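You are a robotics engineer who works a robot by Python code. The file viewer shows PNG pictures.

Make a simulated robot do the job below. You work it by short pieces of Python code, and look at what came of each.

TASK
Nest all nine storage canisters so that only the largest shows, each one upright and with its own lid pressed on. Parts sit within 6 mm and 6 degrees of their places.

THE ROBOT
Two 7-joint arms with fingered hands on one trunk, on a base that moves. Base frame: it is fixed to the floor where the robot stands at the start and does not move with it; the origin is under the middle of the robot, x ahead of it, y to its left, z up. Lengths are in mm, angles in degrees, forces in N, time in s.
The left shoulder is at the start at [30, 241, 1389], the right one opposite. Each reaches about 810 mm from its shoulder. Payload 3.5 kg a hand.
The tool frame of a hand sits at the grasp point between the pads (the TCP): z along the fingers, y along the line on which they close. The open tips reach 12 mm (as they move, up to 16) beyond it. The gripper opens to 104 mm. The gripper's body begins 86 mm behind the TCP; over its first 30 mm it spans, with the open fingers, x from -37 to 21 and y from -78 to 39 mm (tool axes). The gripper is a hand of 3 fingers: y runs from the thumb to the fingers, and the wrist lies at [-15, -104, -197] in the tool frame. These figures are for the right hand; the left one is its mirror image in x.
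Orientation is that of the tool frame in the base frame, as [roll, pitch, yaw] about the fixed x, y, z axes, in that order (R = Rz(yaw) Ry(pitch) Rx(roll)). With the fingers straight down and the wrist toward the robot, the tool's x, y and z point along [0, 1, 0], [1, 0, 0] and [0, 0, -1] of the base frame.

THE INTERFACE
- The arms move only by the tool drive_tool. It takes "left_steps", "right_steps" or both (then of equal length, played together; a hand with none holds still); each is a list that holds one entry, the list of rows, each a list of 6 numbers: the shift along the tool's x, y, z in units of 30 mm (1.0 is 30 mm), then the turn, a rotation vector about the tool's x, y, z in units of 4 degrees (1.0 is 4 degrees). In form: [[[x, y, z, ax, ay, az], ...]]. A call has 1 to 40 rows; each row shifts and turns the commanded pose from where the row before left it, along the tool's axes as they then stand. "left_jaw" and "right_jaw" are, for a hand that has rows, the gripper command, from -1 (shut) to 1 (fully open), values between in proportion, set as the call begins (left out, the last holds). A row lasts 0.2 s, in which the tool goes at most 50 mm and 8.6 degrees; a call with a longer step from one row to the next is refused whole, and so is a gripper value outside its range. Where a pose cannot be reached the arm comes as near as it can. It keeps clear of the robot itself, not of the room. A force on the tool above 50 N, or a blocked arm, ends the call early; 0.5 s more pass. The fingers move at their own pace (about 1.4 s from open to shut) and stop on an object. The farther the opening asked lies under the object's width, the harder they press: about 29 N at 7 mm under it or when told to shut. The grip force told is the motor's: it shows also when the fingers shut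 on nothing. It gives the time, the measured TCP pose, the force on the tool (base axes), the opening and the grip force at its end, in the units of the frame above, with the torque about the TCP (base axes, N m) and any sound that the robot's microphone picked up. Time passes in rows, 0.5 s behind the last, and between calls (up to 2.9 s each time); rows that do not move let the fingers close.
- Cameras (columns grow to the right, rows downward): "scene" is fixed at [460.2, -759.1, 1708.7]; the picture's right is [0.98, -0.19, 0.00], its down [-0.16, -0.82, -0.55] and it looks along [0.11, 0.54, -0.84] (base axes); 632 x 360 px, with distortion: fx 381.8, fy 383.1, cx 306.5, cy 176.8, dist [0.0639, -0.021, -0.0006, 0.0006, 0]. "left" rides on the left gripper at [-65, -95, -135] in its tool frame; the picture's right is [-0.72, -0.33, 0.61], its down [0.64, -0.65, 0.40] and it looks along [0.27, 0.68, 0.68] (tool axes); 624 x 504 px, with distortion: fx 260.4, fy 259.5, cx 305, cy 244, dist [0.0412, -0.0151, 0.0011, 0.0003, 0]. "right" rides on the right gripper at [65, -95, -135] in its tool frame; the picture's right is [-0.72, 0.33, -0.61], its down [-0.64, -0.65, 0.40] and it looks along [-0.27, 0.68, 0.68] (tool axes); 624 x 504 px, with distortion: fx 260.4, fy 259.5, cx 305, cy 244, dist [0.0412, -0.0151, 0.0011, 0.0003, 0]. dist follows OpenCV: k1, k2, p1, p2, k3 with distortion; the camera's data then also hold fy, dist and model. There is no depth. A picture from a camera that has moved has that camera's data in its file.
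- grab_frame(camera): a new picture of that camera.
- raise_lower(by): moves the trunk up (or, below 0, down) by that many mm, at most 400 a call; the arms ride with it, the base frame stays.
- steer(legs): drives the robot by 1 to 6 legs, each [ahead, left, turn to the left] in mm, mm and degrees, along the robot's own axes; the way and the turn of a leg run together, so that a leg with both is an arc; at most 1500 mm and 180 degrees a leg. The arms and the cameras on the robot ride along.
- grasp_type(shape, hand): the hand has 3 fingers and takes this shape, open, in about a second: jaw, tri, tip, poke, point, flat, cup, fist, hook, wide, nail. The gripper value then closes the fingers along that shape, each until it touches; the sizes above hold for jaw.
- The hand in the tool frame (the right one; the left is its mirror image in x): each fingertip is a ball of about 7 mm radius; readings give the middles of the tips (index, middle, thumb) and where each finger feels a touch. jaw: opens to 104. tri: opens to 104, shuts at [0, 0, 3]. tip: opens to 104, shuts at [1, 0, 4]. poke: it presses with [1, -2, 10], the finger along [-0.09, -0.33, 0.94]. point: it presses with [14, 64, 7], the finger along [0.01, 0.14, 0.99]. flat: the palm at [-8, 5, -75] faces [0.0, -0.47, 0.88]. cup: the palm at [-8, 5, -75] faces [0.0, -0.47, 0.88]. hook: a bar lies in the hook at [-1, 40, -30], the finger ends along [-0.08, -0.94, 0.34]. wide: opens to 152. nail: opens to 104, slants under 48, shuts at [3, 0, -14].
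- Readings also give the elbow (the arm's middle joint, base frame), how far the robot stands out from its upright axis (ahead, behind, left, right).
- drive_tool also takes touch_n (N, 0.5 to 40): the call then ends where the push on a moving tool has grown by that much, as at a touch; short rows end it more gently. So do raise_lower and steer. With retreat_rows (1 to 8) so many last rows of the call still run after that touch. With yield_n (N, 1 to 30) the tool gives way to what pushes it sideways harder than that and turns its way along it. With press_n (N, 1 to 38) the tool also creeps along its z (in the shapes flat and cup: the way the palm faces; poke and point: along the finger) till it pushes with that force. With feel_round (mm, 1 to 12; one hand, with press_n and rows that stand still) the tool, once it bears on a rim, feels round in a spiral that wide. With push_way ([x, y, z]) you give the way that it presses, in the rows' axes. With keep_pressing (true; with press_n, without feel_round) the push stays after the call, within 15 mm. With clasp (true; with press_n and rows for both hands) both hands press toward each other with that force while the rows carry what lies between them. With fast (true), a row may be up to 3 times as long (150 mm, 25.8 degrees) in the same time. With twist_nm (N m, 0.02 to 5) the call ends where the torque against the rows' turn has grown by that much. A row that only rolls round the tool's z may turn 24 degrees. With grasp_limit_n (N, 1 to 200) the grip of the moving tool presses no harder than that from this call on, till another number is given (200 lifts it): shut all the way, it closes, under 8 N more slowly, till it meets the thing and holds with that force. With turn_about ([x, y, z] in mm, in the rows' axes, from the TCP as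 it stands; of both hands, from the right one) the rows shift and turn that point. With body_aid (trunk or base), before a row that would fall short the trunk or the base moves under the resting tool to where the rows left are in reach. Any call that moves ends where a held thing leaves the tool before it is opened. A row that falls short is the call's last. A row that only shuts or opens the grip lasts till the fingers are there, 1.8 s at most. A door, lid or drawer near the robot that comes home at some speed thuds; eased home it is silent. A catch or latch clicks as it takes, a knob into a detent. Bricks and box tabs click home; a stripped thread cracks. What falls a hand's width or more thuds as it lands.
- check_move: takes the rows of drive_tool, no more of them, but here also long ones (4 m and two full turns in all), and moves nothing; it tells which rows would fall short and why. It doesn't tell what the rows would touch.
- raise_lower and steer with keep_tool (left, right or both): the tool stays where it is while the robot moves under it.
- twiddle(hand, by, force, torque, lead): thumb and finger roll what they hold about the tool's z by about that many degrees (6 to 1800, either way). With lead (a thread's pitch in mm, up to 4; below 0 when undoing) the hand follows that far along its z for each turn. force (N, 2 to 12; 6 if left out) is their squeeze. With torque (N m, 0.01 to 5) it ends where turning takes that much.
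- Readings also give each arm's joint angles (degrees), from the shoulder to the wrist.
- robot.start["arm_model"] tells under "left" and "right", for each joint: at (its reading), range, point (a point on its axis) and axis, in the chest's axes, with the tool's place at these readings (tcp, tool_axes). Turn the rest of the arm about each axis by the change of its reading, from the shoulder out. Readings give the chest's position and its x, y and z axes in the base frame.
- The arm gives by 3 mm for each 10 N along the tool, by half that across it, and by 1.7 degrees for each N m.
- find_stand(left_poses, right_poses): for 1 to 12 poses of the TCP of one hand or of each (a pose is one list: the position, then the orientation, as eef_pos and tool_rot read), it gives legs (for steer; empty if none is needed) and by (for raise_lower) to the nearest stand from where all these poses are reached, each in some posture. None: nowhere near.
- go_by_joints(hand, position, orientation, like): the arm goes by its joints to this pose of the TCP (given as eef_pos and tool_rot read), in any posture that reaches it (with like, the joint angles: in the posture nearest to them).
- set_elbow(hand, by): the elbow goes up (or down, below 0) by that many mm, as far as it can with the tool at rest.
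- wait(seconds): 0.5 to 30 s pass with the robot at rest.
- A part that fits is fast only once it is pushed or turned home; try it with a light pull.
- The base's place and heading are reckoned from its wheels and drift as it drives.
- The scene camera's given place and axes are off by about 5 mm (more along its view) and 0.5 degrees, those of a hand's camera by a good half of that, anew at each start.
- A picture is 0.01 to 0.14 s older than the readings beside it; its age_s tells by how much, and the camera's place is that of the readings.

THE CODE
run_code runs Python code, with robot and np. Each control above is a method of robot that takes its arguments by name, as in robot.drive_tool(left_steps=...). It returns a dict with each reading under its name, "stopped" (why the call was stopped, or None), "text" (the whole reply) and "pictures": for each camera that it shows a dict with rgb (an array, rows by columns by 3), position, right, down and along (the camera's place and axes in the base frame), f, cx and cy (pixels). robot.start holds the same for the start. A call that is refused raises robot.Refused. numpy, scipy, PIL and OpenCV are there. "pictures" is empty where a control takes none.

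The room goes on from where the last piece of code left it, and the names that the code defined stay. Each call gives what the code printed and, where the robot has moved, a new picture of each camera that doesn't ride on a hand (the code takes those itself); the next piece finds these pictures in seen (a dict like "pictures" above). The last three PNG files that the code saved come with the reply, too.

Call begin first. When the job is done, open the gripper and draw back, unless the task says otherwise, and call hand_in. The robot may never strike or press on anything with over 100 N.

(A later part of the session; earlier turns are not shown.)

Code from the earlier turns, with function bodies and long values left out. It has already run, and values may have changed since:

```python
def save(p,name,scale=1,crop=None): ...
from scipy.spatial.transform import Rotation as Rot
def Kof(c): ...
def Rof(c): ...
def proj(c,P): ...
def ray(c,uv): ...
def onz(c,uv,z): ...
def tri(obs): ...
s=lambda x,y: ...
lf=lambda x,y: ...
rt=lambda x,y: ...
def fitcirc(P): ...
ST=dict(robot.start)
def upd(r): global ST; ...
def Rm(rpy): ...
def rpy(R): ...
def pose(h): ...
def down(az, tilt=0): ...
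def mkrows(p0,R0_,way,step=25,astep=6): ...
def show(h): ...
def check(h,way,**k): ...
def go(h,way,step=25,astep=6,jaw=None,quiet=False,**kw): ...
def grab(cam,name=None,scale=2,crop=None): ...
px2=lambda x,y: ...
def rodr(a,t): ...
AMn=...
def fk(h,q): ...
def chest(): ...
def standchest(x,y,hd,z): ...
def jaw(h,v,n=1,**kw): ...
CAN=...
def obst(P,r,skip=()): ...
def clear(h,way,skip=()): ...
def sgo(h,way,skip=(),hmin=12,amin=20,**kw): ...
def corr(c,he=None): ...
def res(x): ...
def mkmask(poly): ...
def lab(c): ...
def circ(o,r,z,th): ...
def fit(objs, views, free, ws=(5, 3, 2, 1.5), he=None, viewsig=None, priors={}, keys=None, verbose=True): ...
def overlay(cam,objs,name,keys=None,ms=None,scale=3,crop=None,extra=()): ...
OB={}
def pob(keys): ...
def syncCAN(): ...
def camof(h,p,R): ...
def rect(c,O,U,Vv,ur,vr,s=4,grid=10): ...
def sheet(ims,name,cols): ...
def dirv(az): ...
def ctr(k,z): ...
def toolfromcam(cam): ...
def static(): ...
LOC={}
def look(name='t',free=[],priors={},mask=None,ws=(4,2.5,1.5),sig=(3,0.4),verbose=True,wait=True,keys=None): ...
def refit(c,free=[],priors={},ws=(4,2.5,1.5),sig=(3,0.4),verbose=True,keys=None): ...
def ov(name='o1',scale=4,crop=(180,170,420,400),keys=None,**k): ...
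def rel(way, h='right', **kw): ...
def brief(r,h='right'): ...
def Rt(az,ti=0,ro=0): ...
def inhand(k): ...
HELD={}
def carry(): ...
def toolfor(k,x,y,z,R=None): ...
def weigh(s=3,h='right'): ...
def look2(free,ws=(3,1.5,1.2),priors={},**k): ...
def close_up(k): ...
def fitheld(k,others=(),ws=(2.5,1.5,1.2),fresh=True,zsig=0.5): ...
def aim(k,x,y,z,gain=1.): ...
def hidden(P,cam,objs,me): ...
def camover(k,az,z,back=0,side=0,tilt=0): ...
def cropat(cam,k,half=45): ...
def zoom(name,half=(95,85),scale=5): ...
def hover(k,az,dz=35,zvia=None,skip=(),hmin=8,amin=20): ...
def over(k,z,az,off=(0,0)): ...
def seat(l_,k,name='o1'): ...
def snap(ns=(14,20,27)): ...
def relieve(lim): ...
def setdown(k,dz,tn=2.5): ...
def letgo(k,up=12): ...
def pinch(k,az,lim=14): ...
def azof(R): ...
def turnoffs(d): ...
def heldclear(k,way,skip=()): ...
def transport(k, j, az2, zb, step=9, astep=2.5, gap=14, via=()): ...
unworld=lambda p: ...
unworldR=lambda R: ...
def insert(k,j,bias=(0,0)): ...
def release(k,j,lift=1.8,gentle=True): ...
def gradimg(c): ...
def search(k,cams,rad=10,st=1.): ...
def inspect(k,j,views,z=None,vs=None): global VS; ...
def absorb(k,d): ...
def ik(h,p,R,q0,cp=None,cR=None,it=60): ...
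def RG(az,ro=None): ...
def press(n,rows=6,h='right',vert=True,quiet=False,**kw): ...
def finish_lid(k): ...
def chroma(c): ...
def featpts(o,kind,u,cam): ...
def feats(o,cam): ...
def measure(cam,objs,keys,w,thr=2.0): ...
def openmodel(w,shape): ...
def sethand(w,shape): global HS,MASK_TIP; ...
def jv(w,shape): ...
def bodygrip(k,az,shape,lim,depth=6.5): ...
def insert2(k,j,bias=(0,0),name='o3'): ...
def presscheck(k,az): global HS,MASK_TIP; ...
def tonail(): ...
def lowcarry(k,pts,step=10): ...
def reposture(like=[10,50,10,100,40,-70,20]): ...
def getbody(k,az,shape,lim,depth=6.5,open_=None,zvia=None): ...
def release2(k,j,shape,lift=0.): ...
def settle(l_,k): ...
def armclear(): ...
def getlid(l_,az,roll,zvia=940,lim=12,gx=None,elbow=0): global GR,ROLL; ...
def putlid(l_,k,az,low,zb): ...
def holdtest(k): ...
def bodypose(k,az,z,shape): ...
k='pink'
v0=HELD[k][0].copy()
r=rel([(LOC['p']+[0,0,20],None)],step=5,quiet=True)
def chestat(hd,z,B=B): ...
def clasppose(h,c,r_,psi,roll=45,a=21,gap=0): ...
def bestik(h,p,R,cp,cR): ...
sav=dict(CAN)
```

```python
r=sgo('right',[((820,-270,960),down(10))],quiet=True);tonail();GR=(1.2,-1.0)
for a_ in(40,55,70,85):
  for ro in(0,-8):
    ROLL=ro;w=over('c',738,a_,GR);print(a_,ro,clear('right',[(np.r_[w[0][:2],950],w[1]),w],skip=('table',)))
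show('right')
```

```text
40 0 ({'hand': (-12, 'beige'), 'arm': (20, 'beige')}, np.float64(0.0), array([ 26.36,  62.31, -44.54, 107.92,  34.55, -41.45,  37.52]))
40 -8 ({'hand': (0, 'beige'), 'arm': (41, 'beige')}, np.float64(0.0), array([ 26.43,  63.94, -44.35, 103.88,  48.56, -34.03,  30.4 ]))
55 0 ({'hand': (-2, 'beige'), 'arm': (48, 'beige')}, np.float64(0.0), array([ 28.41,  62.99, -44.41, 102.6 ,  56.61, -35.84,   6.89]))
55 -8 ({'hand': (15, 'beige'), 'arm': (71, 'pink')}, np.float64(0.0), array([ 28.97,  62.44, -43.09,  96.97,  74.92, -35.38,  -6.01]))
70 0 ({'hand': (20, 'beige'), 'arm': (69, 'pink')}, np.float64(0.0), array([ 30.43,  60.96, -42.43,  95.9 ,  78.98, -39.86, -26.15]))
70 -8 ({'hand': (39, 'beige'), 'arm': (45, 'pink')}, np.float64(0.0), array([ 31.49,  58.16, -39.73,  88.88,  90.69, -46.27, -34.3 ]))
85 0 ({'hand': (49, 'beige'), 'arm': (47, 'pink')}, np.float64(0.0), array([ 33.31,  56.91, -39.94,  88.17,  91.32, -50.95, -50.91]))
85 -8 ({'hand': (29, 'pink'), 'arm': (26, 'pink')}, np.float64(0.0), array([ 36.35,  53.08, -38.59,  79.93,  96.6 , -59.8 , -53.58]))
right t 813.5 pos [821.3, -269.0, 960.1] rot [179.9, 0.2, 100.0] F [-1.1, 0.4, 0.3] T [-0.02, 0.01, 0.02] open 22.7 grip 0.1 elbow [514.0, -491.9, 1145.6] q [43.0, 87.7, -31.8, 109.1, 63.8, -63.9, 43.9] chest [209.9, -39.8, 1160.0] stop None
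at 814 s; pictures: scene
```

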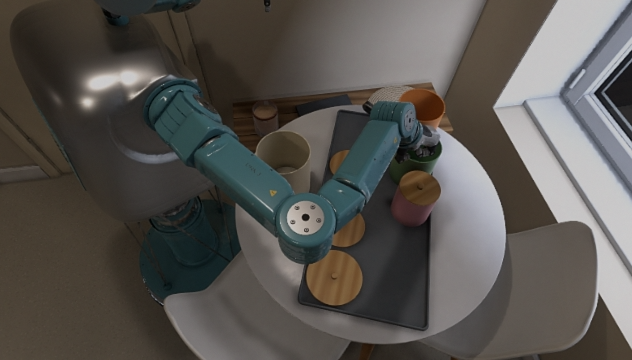

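```python
import inspect as _insp
names=[k for k,v in globals().items() if callable(v) and getattr(v,'__module__',None) in (None,'__main__',globals().get('__name__')) and not k.startswith('_')]
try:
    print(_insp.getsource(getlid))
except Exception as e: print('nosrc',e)
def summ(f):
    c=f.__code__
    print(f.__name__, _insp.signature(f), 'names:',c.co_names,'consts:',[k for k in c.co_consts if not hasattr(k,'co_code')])
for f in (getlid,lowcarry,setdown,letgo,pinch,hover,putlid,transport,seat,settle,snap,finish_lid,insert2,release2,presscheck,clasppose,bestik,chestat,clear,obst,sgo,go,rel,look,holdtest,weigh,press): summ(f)
c=grab('scene','s',scale=2)
```

```text
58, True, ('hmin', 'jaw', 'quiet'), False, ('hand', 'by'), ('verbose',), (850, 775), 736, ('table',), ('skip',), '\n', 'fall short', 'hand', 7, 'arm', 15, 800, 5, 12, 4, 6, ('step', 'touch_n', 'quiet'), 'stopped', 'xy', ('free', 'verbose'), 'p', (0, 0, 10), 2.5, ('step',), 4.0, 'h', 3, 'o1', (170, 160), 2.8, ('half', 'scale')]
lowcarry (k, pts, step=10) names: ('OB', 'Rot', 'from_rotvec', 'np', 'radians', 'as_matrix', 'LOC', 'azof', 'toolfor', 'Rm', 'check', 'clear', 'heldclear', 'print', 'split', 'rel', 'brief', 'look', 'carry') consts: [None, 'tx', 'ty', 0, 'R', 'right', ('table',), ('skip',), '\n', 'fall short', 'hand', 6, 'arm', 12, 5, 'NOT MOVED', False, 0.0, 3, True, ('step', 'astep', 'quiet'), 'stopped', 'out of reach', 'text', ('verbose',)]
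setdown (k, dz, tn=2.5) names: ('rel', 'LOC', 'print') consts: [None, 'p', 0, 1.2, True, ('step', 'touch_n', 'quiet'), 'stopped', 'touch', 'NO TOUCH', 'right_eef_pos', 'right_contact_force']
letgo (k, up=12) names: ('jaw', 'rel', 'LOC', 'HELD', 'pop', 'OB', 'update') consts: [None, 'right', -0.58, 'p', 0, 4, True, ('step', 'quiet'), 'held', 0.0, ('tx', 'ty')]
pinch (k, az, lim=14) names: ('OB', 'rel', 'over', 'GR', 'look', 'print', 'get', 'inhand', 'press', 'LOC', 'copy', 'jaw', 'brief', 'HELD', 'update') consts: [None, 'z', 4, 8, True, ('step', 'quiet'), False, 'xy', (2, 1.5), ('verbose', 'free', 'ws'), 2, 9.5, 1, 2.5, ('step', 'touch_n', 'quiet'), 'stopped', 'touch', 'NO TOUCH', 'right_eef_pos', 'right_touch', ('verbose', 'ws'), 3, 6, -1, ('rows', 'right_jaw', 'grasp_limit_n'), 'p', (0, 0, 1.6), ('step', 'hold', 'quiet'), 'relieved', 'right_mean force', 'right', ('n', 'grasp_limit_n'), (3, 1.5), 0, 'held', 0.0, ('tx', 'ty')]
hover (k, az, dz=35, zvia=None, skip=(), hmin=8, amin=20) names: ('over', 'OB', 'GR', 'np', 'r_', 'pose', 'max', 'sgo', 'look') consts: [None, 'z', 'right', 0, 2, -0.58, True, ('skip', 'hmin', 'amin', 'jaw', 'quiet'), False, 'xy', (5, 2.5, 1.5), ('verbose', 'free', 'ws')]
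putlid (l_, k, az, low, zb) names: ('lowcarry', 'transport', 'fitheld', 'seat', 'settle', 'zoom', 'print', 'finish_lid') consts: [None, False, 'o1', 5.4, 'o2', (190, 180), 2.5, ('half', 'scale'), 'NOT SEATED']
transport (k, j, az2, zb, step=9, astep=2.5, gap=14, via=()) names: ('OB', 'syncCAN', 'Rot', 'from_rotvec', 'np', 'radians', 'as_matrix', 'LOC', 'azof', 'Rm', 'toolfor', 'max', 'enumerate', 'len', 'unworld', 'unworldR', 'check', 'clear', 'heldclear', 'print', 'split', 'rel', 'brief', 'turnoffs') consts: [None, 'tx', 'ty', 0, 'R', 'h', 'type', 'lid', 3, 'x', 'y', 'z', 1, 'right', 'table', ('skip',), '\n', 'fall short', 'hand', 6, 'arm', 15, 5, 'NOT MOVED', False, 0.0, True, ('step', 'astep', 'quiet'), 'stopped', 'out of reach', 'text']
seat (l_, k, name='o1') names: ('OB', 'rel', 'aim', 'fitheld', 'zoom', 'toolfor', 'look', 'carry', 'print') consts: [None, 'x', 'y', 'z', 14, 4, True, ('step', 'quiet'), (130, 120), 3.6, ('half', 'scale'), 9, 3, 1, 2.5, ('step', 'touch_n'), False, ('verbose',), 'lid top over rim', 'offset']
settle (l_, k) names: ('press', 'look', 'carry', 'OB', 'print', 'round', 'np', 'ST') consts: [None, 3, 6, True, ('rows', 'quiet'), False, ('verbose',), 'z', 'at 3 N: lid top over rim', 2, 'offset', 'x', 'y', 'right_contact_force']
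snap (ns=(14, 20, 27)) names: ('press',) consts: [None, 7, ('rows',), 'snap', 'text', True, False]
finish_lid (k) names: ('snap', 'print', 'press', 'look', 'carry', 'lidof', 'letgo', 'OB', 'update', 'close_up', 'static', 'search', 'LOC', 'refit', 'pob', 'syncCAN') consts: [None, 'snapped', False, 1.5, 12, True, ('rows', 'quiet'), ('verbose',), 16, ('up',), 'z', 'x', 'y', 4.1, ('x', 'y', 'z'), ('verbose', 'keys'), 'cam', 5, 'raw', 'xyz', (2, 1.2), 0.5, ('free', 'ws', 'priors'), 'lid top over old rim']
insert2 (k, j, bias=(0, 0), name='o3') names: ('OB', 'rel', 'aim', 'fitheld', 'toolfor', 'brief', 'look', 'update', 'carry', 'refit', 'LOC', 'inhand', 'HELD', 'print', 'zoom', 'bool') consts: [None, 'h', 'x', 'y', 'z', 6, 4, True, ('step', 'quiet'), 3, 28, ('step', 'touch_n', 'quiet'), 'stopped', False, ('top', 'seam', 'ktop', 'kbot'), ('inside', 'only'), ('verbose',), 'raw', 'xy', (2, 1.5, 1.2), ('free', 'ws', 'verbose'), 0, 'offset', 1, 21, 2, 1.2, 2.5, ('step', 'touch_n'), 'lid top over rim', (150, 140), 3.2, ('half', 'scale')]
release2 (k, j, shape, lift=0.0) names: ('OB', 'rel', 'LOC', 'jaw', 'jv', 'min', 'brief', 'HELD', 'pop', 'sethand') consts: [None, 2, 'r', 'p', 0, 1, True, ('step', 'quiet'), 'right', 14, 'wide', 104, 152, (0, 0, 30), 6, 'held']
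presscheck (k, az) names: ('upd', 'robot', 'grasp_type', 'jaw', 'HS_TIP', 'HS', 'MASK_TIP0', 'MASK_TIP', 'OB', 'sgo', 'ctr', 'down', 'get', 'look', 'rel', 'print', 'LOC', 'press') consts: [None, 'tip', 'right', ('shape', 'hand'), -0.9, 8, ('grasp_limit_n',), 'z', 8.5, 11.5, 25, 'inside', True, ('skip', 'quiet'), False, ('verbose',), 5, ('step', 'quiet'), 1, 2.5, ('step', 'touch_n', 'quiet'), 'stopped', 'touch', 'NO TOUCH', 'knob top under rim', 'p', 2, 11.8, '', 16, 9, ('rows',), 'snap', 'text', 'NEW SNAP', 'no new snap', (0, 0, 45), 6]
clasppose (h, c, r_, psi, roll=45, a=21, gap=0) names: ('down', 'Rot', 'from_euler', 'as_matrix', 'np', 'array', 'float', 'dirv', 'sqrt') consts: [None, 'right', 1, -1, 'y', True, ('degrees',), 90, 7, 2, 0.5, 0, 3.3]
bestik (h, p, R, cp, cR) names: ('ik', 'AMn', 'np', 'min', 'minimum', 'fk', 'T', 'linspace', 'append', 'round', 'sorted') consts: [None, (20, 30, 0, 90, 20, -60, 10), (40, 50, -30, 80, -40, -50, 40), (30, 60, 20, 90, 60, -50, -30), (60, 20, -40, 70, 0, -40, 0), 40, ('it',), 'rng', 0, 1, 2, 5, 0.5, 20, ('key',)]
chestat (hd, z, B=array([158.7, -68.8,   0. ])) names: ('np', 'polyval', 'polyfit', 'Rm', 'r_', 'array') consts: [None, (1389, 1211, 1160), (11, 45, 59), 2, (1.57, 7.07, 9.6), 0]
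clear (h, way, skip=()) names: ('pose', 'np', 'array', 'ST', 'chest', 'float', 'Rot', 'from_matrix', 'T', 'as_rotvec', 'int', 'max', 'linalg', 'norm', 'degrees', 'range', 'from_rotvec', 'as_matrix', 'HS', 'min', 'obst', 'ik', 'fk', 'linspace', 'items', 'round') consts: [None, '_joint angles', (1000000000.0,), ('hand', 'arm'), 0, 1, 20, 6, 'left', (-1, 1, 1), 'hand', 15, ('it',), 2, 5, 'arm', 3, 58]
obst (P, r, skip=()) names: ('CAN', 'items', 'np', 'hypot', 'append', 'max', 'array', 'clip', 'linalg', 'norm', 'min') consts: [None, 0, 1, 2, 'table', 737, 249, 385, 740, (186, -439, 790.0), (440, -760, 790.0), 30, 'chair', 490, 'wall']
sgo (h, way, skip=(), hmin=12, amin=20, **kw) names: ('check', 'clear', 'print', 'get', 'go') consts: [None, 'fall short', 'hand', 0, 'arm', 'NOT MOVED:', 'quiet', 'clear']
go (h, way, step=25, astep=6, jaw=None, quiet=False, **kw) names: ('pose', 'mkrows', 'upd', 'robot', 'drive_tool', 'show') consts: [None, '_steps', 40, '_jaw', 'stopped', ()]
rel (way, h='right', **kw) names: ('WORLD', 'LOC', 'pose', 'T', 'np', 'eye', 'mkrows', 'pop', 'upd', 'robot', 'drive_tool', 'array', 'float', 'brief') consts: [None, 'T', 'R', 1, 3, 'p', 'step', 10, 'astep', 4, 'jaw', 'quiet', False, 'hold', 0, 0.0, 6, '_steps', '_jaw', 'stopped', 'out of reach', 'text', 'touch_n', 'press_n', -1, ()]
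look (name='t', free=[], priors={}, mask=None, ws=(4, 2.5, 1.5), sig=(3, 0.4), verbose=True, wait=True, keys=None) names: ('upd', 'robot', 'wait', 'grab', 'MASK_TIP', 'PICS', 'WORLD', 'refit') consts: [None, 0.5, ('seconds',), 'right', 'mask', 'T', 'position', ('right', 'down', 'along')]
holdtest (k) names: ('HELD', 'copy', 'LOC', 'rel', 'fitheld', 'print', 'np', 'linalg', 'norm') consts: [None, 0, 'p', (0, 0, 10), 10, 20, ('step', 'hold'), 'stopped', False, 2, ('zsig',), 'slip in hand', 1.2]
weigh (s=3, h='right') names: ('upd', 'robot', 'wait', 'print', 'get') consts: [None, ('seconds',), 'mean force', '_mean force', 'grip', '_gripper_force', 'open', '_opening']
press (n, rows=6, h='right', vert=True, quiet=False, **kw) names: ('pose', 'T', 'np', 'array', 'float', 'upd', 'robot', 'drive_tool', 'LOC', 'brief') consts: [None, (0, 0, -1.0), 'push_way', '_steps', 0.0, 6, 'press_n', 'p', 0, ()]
at 814 s; pictures: s.png
```

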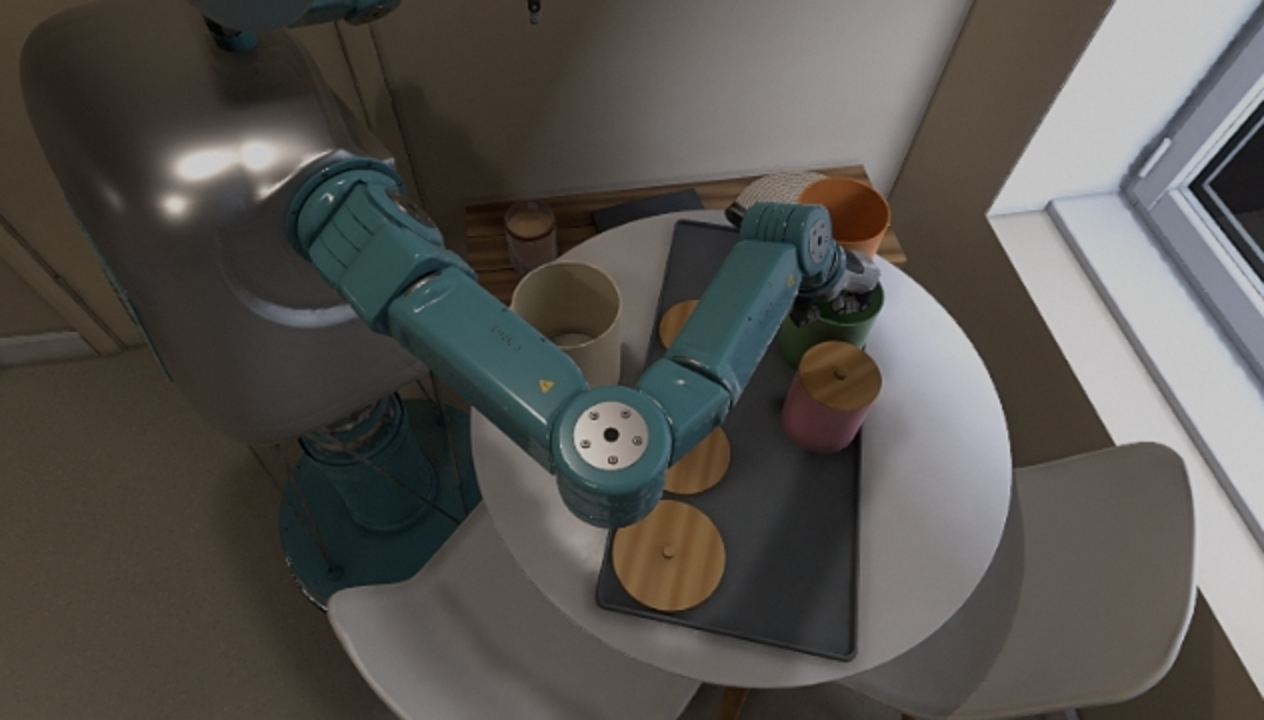

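```python
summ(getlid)
print(getlid('c',70,0))
print(LOC['p'],OB['c'])
```

```text
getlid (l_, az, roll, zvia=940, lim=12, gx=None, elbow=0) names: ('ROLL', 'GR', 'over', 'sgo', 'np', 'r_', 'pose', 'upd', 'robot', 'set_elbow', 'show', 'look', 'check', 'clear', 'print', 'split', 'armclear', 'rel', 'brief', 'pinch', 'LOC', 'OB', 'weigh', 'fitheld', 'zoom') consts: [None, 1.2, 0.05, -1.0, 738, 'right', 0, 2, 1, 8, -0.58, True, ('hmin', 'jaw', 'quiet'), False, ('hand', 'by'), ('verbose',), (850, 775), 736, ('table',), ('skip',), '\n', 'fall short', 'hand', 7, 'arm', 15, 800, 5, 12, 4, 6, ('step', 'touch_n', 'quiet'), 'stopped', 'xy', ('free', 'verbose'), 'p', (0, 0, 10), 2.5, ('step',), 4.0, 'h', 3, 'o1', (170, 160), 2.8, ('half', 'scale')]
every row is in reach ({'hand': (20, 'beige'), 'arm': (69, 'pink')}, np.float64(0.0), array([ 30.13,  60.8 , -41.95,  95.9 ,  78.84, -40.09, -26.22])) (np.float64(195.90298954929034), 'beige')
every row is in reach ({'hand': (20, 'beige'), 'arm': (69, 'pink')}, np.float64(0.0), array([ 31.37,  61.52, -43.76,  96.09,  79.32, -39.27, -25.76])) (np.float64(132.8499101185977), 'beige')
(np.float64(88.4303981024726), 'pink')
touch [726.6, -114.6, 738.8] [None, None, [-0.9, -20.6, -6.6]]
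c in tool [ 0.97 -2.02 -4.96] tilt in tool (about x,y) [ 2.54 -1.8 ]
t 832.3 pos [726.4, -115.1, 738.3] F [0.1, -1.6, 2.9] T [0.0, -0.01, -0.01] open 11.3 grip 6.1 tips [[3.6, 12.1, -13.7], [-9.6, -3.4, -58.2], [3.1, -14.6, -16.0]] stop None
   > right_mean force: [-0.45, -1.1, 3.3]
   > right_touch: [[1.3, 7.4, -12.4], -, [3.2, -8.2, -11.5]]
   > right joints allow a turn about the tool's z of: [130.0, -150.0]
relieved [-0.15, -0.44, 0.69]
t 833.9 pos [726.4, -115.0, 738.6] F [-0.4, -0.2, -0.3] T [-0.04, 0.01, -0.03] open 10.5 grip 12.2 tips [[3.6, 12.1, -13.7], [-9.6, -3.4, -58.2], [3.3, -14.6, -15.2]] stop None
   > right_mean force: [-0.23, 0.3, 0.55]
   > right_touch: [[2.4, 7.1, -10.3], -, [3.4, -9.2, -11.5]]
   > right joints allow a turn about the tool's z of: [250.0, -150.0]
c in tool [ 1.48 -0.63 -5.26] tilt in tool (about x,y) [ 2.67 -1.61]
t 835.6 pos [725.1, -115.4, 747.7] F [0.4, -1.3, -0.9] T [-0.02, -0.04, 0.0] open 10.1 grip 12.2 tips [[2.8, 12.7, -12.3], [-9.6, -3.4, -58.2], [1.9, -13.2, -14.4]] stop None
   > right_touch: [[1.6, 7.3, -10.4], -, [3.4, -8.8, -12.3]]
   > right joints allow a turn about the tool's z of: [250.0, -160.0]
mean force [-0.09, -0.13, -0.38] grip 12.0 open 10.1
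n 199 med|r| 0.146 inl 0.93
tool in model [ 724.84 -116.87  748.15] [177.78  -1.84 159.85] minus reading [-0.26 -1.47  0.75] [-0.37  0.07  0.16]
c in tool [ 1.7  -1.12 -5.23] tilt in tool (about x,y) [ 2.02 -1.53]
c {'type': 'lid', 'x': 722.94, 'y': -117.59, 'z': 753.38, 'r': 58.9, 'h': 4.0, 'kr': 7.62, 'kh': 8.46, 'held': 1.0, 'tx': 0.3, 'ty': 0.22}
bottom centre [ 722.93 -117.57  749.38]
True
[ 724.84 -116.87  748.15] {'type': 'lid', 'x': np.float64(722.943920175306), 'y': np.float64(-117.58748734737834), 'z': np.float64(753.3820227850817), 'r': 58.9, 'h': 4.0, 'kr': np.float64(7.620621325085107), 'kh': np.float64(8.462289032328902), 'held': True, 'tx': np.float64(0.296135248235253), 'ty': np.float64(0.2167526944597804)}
at 839 s; pictures: scene, o1.png
```

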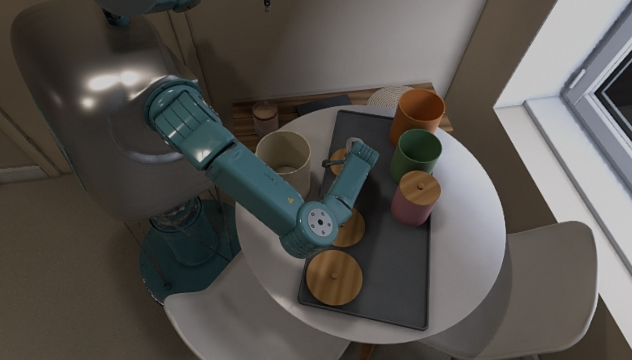

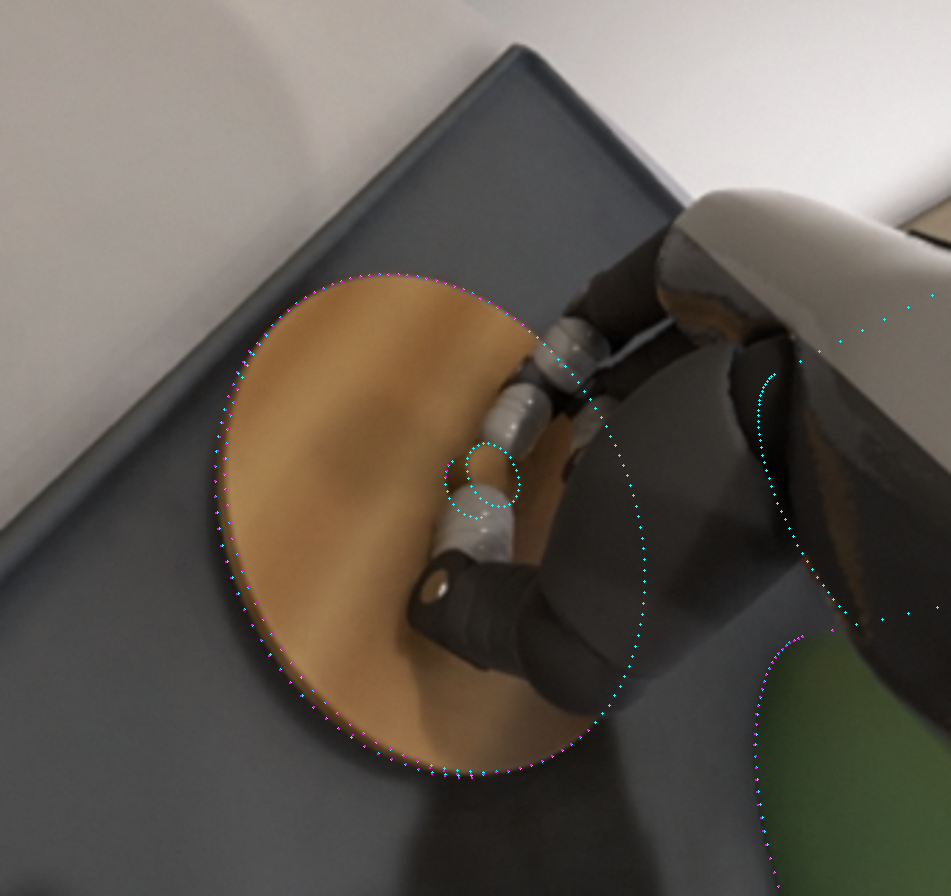

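```python
print(lowcarry('c',[(723,-118,772,70),(730,-200,772,60),(728,-300,772,45),(735,-400,772,25),(748,-455,772,15),(748,-455,749,15)]))
print(LOC['p'],OB['c'])
```

```text
every row is in reach {'hand': (18, 'beige'), 'arm': (83, 'beige')} (np.float64(17.6), 'pink') [  82.55   98.42 -122.93   87.62  152.88   -2.52  -56.39]
True
[ 749.11 -454.75  741.4 ] {'type': 'lid', 'x': np.float64(747.448274171994), 'y': np.float64(-453.651433168301), 'z': np.float64(746.6454593481992), 'r': 58.9, 'h': 4.0, 'kr': np.float64(7.620621325085107), 'kh': np.float64(8.462289032328902), 'held': True, 'tx': 0.0, 'ty': 0.0}
at 851 s; pictures: scene
```

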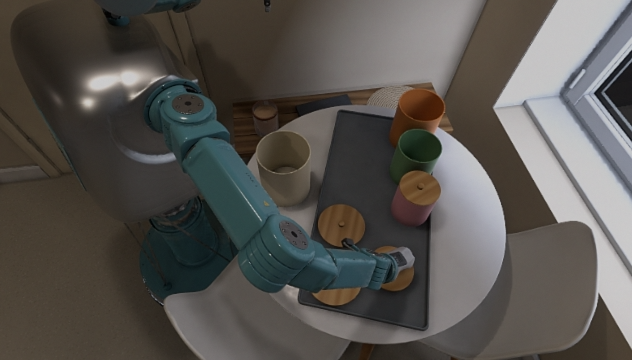

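```python
setdown('c',7,tn=2.0)
look(verbose=False); carry()
print(OB['c'])
letgo('c',up=25)
OB['c'].update(h=0.6,z=743.42)
look(free=[('c','xy')]) if False else None
import dis
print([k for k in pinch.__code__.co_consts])
```

```text
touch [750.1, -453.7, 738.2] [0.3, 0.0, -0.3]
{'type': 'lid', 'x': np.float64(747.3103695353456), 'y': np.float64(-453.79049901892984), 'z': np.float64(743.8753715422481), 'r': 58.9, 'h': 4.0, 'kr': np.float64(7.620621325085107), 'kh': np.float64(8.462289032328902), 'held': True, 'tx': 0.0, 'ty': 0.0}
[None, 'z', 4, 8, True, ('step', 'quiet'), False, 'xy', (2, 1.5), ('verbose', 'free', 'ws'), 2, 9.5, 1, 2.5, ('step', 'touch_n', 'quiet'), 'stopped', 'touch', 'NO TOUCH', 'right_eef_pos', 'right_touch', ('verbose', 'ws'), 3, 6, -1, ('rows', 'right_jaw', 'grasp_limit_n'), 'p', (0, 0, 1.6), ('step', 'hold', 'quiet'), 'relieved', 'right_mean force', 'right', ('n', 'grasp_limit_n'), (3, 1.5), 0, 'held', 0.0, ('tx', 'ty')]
at 855 s; pictures: scene
```

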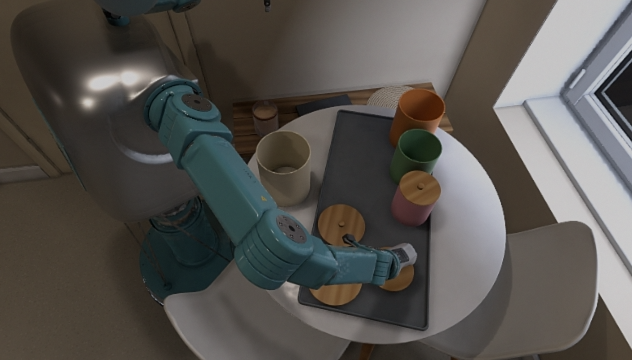

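```python
look(free=[('c','xy')],verbose=True)
print(OB['c'])
zoom('o1',half=(170,160),scale=2.5)
show('right')
print(robot.start['arm_model']['right'])
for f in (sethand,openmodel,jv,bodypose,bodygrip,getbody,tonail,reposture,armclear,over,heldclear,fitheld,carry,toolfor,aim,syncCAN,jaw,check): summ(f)
```

```text
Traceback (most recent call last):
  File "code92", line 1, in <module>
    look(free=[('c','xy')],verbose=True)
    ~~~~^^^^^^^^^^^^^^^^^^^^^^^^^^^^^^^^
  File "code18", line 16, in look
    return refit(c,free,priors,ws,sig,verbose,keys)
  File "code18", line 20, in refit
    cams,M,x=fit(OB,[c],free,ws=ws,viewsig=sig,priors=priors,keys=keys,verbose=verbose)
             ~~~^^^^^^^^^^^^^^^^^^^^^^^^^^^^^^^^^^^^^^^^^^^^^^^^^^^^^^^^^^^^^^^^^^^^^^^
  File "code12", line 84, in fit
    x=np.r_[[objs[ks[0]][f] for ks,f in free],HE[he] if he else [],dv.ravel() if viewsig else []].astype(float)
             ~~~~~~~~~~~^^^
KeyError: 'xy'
at 856 s; pictures: scene
```

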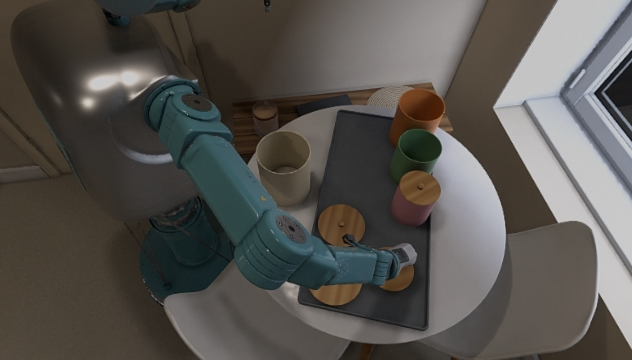

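```python
def FR(k,fs='xy'): return [((k,),f) for f in fs]
look(free=FR('c'),verbose=True)
print(OB['c'])
zoom('o1',half=(170,160),scale=2.5)
show('right')
print(robot.start['arm_model']['right'])
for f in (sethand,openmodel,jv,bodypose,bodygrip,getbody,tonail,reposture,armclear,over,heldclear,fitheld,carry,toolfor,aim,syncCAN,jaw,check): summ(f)
```

```text
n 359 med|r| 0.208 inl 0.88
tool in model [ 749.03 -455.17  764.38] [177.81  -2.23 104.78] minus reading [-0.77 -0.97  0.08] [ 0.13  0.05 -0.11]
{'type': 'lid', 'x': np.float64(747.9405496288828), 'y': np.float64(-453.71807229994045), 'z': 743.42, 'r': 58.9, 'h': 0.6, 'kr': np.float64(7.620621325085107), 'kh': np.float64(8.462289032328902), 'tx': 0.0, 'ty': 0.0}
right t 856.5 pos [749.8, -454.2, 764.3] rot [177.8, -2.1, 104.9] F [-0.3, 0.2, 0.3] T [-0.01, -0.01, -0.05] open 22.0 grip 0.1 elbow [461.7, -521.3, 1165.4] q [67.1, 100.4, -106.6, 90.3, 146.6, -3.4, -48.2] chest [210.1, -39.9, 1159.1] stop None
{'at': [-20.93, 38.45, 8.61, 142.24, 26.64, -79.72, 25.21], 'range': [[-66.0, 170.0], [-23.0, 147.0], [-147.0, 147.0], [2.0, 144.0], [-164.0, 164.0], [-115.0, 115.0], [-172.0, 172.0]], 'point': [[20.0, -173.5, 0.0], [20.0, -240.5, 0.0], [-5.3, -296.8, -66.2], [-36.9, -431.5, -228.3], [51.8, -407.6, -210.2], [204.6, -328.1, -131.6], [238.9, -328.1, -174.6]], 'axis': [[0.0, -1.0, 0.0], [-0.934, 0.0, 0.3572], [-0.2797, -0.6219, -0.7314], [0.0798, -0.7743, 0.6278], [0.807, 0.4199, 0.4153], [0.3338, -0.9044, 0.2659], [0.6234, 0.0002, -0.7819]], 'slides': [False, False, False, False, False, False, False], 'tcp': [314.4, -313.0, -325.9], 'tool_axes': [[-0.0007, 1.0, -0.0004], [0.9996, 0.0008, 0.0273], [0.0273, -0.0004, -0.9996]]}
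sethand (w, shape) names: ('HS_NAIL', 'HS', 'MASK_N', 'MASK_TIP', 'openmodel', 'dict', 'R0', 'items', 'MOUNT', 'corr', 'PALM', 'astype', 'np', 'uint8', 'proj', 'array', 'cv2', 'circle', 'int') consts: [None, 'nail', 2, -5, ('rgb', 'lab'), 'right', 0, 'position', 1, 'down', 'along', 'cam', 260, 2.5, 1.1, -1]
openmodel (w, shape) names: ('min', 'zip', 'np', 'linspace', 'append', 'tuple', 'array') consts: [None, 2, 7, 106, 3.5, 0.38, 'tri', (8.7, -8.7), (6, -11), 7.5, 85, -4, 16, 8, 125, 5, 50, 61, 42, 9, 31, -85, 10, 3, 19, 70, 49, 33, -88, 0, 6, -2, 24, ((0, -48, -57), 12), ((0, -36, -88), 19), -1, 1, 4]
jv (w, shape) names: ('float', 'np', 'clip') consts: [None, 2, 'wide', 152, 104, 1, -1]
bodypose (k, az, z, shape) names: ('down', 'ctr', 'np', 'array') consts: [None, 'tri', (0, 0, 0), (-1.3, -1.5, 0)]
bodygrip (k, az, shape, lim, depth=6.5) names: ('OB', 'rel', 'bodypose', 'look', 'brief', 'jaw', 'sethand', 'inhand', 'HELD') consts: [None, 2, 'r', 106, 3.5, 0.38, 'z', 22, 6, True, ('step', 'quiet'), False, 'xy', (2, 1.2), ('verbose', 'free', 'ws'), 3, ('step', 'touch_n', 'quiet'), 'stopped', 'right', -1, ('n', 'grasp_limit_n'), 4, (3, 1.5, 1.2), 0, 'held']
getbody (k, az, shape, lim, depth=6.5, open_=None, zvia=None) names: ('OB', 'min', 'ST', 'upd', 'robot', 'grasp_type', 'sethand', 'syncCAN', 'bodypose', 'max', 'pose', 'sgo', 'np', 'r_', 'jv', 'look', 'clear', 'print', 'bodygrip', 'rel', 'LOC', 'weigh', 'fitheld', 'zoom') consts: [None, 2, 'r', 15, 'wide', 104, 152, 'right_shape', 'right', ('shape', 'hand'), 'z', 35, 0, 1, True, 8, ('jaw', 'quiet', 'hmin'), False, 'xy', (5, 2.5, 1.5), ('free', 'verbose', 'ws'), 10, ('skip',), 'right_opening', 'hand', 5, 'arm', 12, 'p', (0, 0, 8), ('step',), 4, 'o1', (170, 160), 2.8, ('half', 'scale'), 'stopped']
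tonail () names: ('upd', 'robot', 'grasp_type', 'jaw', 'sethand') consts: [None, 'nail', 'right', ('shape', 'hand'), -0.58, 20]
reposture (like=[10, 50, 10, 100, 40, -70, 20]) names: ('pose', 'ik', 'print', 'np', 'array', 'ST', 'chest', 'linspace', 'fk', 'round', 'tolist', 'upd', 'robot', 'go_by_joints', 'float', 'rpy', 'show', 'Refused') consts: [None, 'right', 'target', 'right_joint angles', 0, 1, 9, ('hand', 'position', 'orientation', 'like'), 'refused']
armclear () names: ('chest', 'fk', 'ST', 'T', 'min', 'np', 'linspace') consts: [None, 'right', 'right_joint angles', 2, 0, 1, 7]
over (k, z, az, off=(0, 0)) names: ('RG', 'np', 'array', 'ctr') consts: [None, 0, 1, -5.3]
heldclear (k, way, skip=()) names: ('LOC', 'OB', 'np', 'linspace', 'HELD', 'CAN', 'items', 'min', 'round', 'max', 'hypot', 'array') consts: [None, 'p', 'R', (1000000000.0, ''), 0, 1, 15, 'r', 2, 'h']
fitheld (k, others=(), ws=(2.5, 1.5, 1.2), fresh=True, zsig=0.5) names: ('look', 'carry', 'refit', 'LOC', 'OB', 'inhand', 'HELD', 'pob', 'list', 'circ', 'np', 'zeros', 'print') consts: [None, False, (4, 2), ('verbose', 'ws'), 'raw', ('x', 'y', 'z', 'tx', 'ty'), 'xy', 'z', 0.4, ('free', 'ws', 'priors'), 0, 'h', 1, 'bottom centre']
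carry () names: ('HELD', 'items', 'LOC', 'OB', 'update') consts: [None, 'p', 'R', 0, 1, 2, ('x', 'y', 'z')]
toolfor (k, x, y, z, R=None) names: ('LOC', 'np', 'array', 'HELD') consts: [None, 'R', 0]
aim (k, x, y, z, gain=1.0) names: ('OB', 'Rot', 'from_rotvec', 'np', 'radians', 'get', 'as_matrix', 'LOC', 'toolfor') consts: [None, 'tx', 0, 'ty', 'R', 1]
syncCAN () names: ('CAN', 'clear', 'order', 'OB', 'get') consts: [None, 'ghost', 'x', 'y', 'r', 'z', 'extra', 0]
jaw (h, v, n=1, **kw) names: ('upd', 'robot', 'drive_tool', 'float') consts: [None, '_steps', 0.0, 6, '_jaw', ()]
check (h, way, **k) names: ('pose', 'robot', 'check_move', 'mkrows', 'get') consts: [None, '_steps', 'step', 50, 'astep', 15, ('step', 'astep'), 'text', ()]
at 856 s; pictures: scene, o1.png
```

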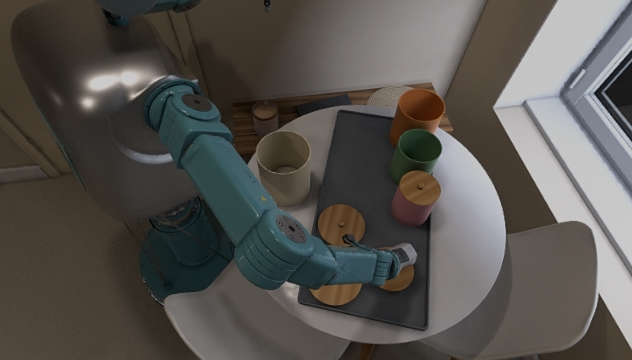

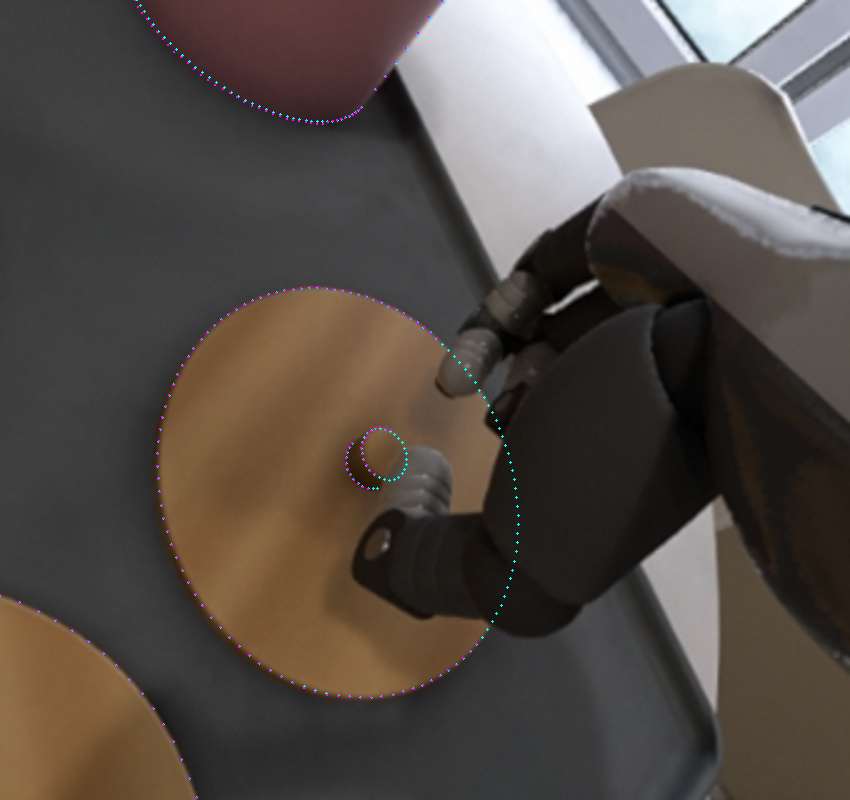

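```python
syncCAN()
p,R=pose('right')
print(sgo('right',[(np.r_[p[:2],960],R),(np.array([800,-300,960.]),down(10))],skip=('table',),quiet=True,hmin=8))
show('right')
reposture([20,50,0,90,40,-60,20])
show('right')
```

```text
{'stopped': None, 'text': "t: 860.0\nleft_eef_pos: [600.4, 217.0, 1092.8]\nleft_tool_rot: [159.9, 0.2, 89.9]\nleft_contact_force: [0.5, -0.2, -0.2]\nleft_ft_torque: [0.0, 0.0, -0.02]\nleft_opening: 103.9\nleft_gripper_force: 0.1\nleft_shape: jaw\nleft_fingertips: [[-6.1, 58.3, 2.5], [11.0, 59.1, 3.7], [0.1, -59.1, 2.2]]\nleft_joint angles: [72.7, 20.0, -39.8, 120.6, 38.6, -94.7, 36.4]\nleft_elbow: [308.3, 381.9, 1042.9]\nright_eef_pos: [798.7, -298.2, 957.7]\nright_tool_rot: [-179.8, 0.0, 100.0]\nright_contact_force: [-0.4, 0.1, 0.2]\nright_ft_torque: [0.01, 0.0, 0.0]\nright_opening: 22.0\nright_gripper_force: 0.1\nright_shape: nail\nright_fingertips: [[1.6, 19.5, -12.9], [-9.0, -4.3, -48.3], [1.6, -19.2, -14.8]]\nright_joint angles: [-11.6, 146.4, -30.7, 112.6, 147.7, 2.8, 4.4]\nright_elbow: [520.5, -346.2, 1370.5]\nright joints allow a turn about the tool's z of: [0.0, -50.0]\ntrunk travel left (down, up): [-253.0, 502.0]\nrobot x, y, heading: [158.6, -68.8, 28.3]\nstands out: [596.0, 240.0, 396.0, 543.0]\nchest position: [209.9, -40.1, 1159.2]\nchest axes: [[0.8683, 0.4667, -0.1683], [-0.4734, 0.8808, 0.0001], [0.1483, 0.0796, 0.9857]]", 't': 860.0, 'left_eef_pos': [600.4, 217.0, 1092.8], 'left_tool_rot': [159.9, 0.2, 89.9], 'left_contact_force': [0.5, -0.2, -0.2], 'left_ft_torque': [0.0, 0.0, -0.02], 'left_opening': 103.9, 'left_gripper_force': 0.1, 'left_shape': 'jaw', 'left_fingertips': [[-6.1, 58.3, 2.5], [11.0, 59.1, 3.7], [0.1, -59.1, 2.2]], 'left_joint angles': [72.7, 20.0, -39.8, 120.6, 38.6, -94.7, 36.4], 'left_elbow': [308.3, 381.9, 1042.9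], 'right_eef_pos': [798.7, -298.2, 957.7], 'right_tool_rot': [-179.8, 0.0, 100.0], 'right_contact_force': [-0.4, 0.1, 0.2], 'right_ft_torque': [0.01, 0.0, 0.0], 'right_opening': 22.0, 'right_gripper_force': 0.1, 'right_shape': 'nail', 'right_fingertips': [[1.6, 19.5, -12.9], [-9.0, -4.3, -48.3], [1.6, -19.2, -14.8]], 'right_joint angles': [-11.6, 146.4, -30.7, 112.6, 147.7, 2.8, 4.4], 'right_elbow': [520.5, -346.2, 1370.5], "right joints allow a turn about the tool's z of": [0.0, -50.0], 'trunk travel left (down, up)': [-253.0, 502.0], 'robot x, y, heading': [158.6, -68.8, 28.3], 'stands out': [596.0, 240.0, 396.0, 543.0], 'chest position': [209.9, -40.1, 1159.2], 'chest axes': [[0.8683, 0.4667, -0.1683], [-0.4734, 0.8808, 0.0001], [0.1483, 0.0796, 0.9857]], 'pictures': {}}
right t 860.0 pos [798.7, -298.2, 957.7] rot [-179.8, 0.0, 100.0] F [-0.4, 0.1, 0.2] T [0.01, 0.0, 0.0] open 22.0 grip 0.1 elbow [520.5, -346.2, 1370.5] q [-11.6, 146.4, -30.7, 112.6, 147.7, 2.8, 4.4] chest [209.9, -40.1, 1159.2] stop None
target [  6.66  65.55  22.86 112.96  54.64 -84.02  28.21] 0.03474910917248113 [ 491.27 -478.92 1039.88]
[[800.0, -299.0, 959.0], [766.0, -260.0, 934.0], [741.0, -232.0, 924.0], [730.0, -217.0, 923.0], [733.0, -212.0, 927.0], [747.0, -217.0, 935.0], [768.0, -233.0, 945.0], [787.0, -261.0, 954.0], [799.0, -298.0, 958.0]]
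right t 862.9 pos [798.4, -298.6, 957.8] rot [-179.7, -0.1, 99.9] F [0.3, -0.3, 0.8] T [0.0, -0.02, -0.01] open 22.0 grip 0.1 elbow [491.7, -475.6, 1036.7] q [7.4, 65.2, 22.6, 112.8, 54.4, -84.6, 28.0] chest [210.2, -39.9, 1159.3] stop None
right t 862.9 pos [798.4, -298.6, 957.8] rot [-179.7, -0.1, 99.9] F [0.3, -0.3, 0.8] T [0.0, -0.02, -0.01] open 22.0 grip 0.1 elbow [491.7, -475.6, 1036.7] q [7.4, 65.2, 22.6, 112.8, 54.4, -84.6, 28.0] chest [210.2, -39.9, 1159.3] stop None
at 863 s; pictures: scene
```

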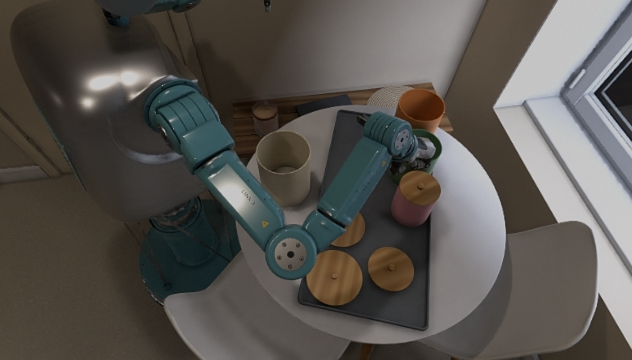

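```python
r=upd(robot.grasp_type(shape='tri',hand='right'))
jaw('right',jv(82,'tri'),grasp_limit_n=20); print(ST['right_opening'],ST['right_fingertips'])
sethand(82,'tri')
g=OB['green']
r=sgo('right',[(np.array([g['x'],g['y'],957.]),down(15)),(np.array([g['x'],g['y'],900.]),down(15))],quiet=True,hmin=8)
look(free=FR('green'),verbose=True)
zoom('o1',half=(190,180),scale=2.5)
c=grab('scene','s',scale=5,crop=(340,70,480,210))
```

```text
81.1 [[7.4, 47.1, 4.3], [-9.0, 48.3, 4.5], [0.4, -46.4, 2.8]]
n 480 med|r| 0.11 inl 0.94
tool in model [ 899.   -174.47  900.61] [179.98   0.22 105.07] minus reading [-0.9   0.53  0.41] [-0.14  0.05  0.27]
at 869 s; pictures: scene, o1.png, s.png
```

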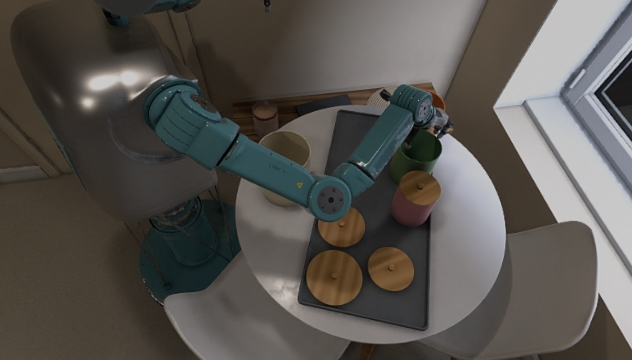

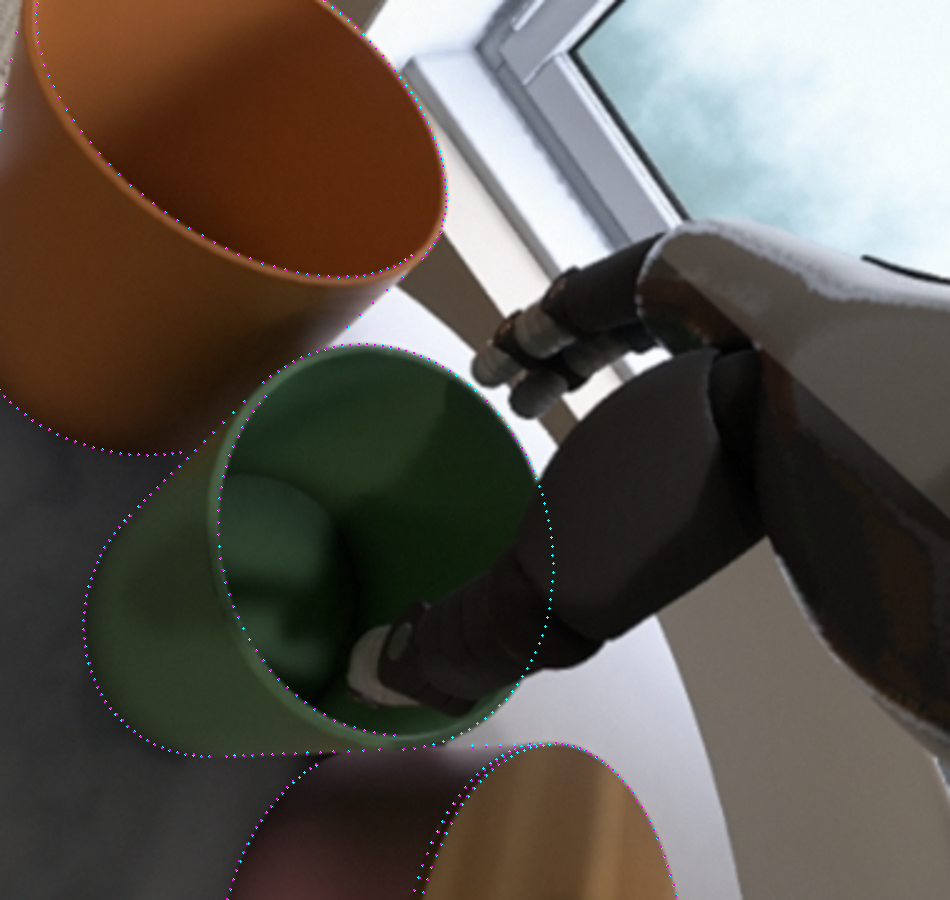

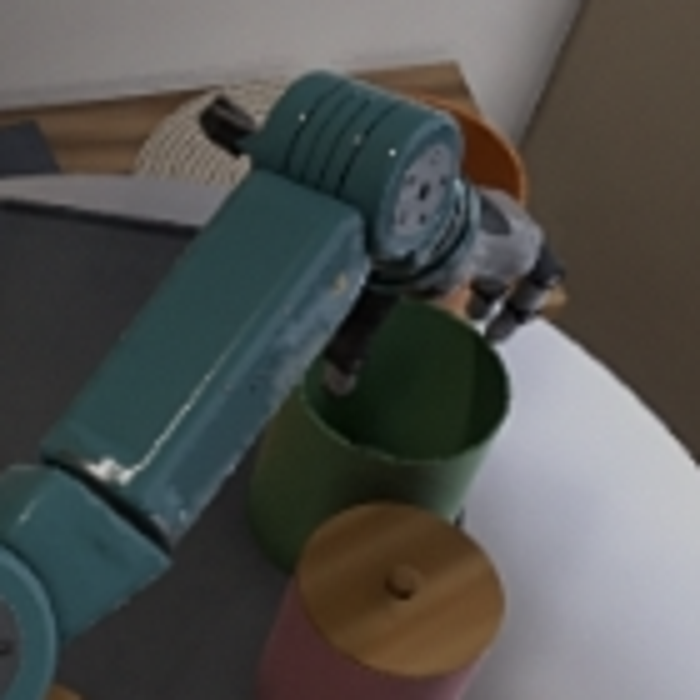

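```python
jaw('right',jv(60,'tri'),grasp_limit_n=20)
g=OB['green']; R=down(15)
def inpose(k,az,z,oy=1.0,ox=-0.3):
    R=down(az); return (ctr(k,z)-R@np.array([ox,oy,0.]),R)
rel([inpose('green',15,g['z']+14)],step=6,quiet=True)
sethand(60,'tri'); look(verbose=False)
r=rel([inpose('green',15,g['z']-5)],step=4,touch_n=3)
for w in (72,77,81,85):
    jaw('right',jv(w,'tri'),n=2,grasp_limit_n=20)
    print(w,ST['right_opening'],ST['right_gripper_force'],ST['right_fingertips'],ST.get('right_touch'),ST['right_contact_force'])
sethand(82,'tri'); look(free=FR('green'),verbose=True); print(OB['green'])
zoom('o1',half=(190,180),scale=2.5)
```

```text
t 872.5 pos [896.1, -175.2, 866.8] F [-0.4, 0.0, -0.6] T [0.03, -0.03, 0.02] open 60.2 grip 0.1 tips [[7.7, 37.2, 4.1], [-9.7, 36.0, 3.8], [0.3, -38.6, 3.1]] stop None
   > right_touch: [-, [-9.5, 56.7, -6.6], -]
   > right joints allow a turn about the tool's z of: [100.0, -70.0]
72 71.2 0.0 [[8.0, 42.7, 3.5], [-8.9, 41.0, 4.3], [-0.4, -40.7, 3.0]] [None, [-10.4, 58.9, -5.7], [-0.1, -51.3, -5.9]] [-1.2, -0.4, 1.0]
77 78.0 0.1 [[9.2, 45.1, 4.6], [-8.8, 43.9, 4.3], [0.0, -44.2, 2.2]] [None, [-10.0, 57.0, -1.9], [0.0, -53.0, -4.0]] [1.4, -0.1, 3.7]
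81 78.9 0.1 [[8.7, 46.7, 3.9], [-8.4, 46.6, 3.6], [0.9, -45.1, 0.8]] [None, [-9.4, 55.9, 2.1], [1.3, -54.9, -0.1]] [-1.0, 0.7, 4.3]
85 80.9 0.1 [[7.7, 48.6, 3.5], [-8.8, 48.0, 3.7], [0.2, -45.7, 0.6]] [[12.9, 54.4, 3.9], [-11.5, 55.4, 4.8], [2.7, -54.5, 2.9]] [-1.0, 0.1, 0.0]
n 373 med|r| 0.195 inl 0.89
tool in model [ 899.62 -174.59  876.13] [178.12   0.13 105.12] minus reading [-0.28  1.01  0.03] [0.04 0.13 0.02]
{'type': 'can', 'x': np.float64(898.7173615690475), 'y': np.float64(-177.10419301890724), 'z': np.float64(872.2864593166997), 'r': 59.0, 'h': 135.8, 'w': np.float64(3.07621773945452)}
at 879 s; pictures: scene, o1.png
```

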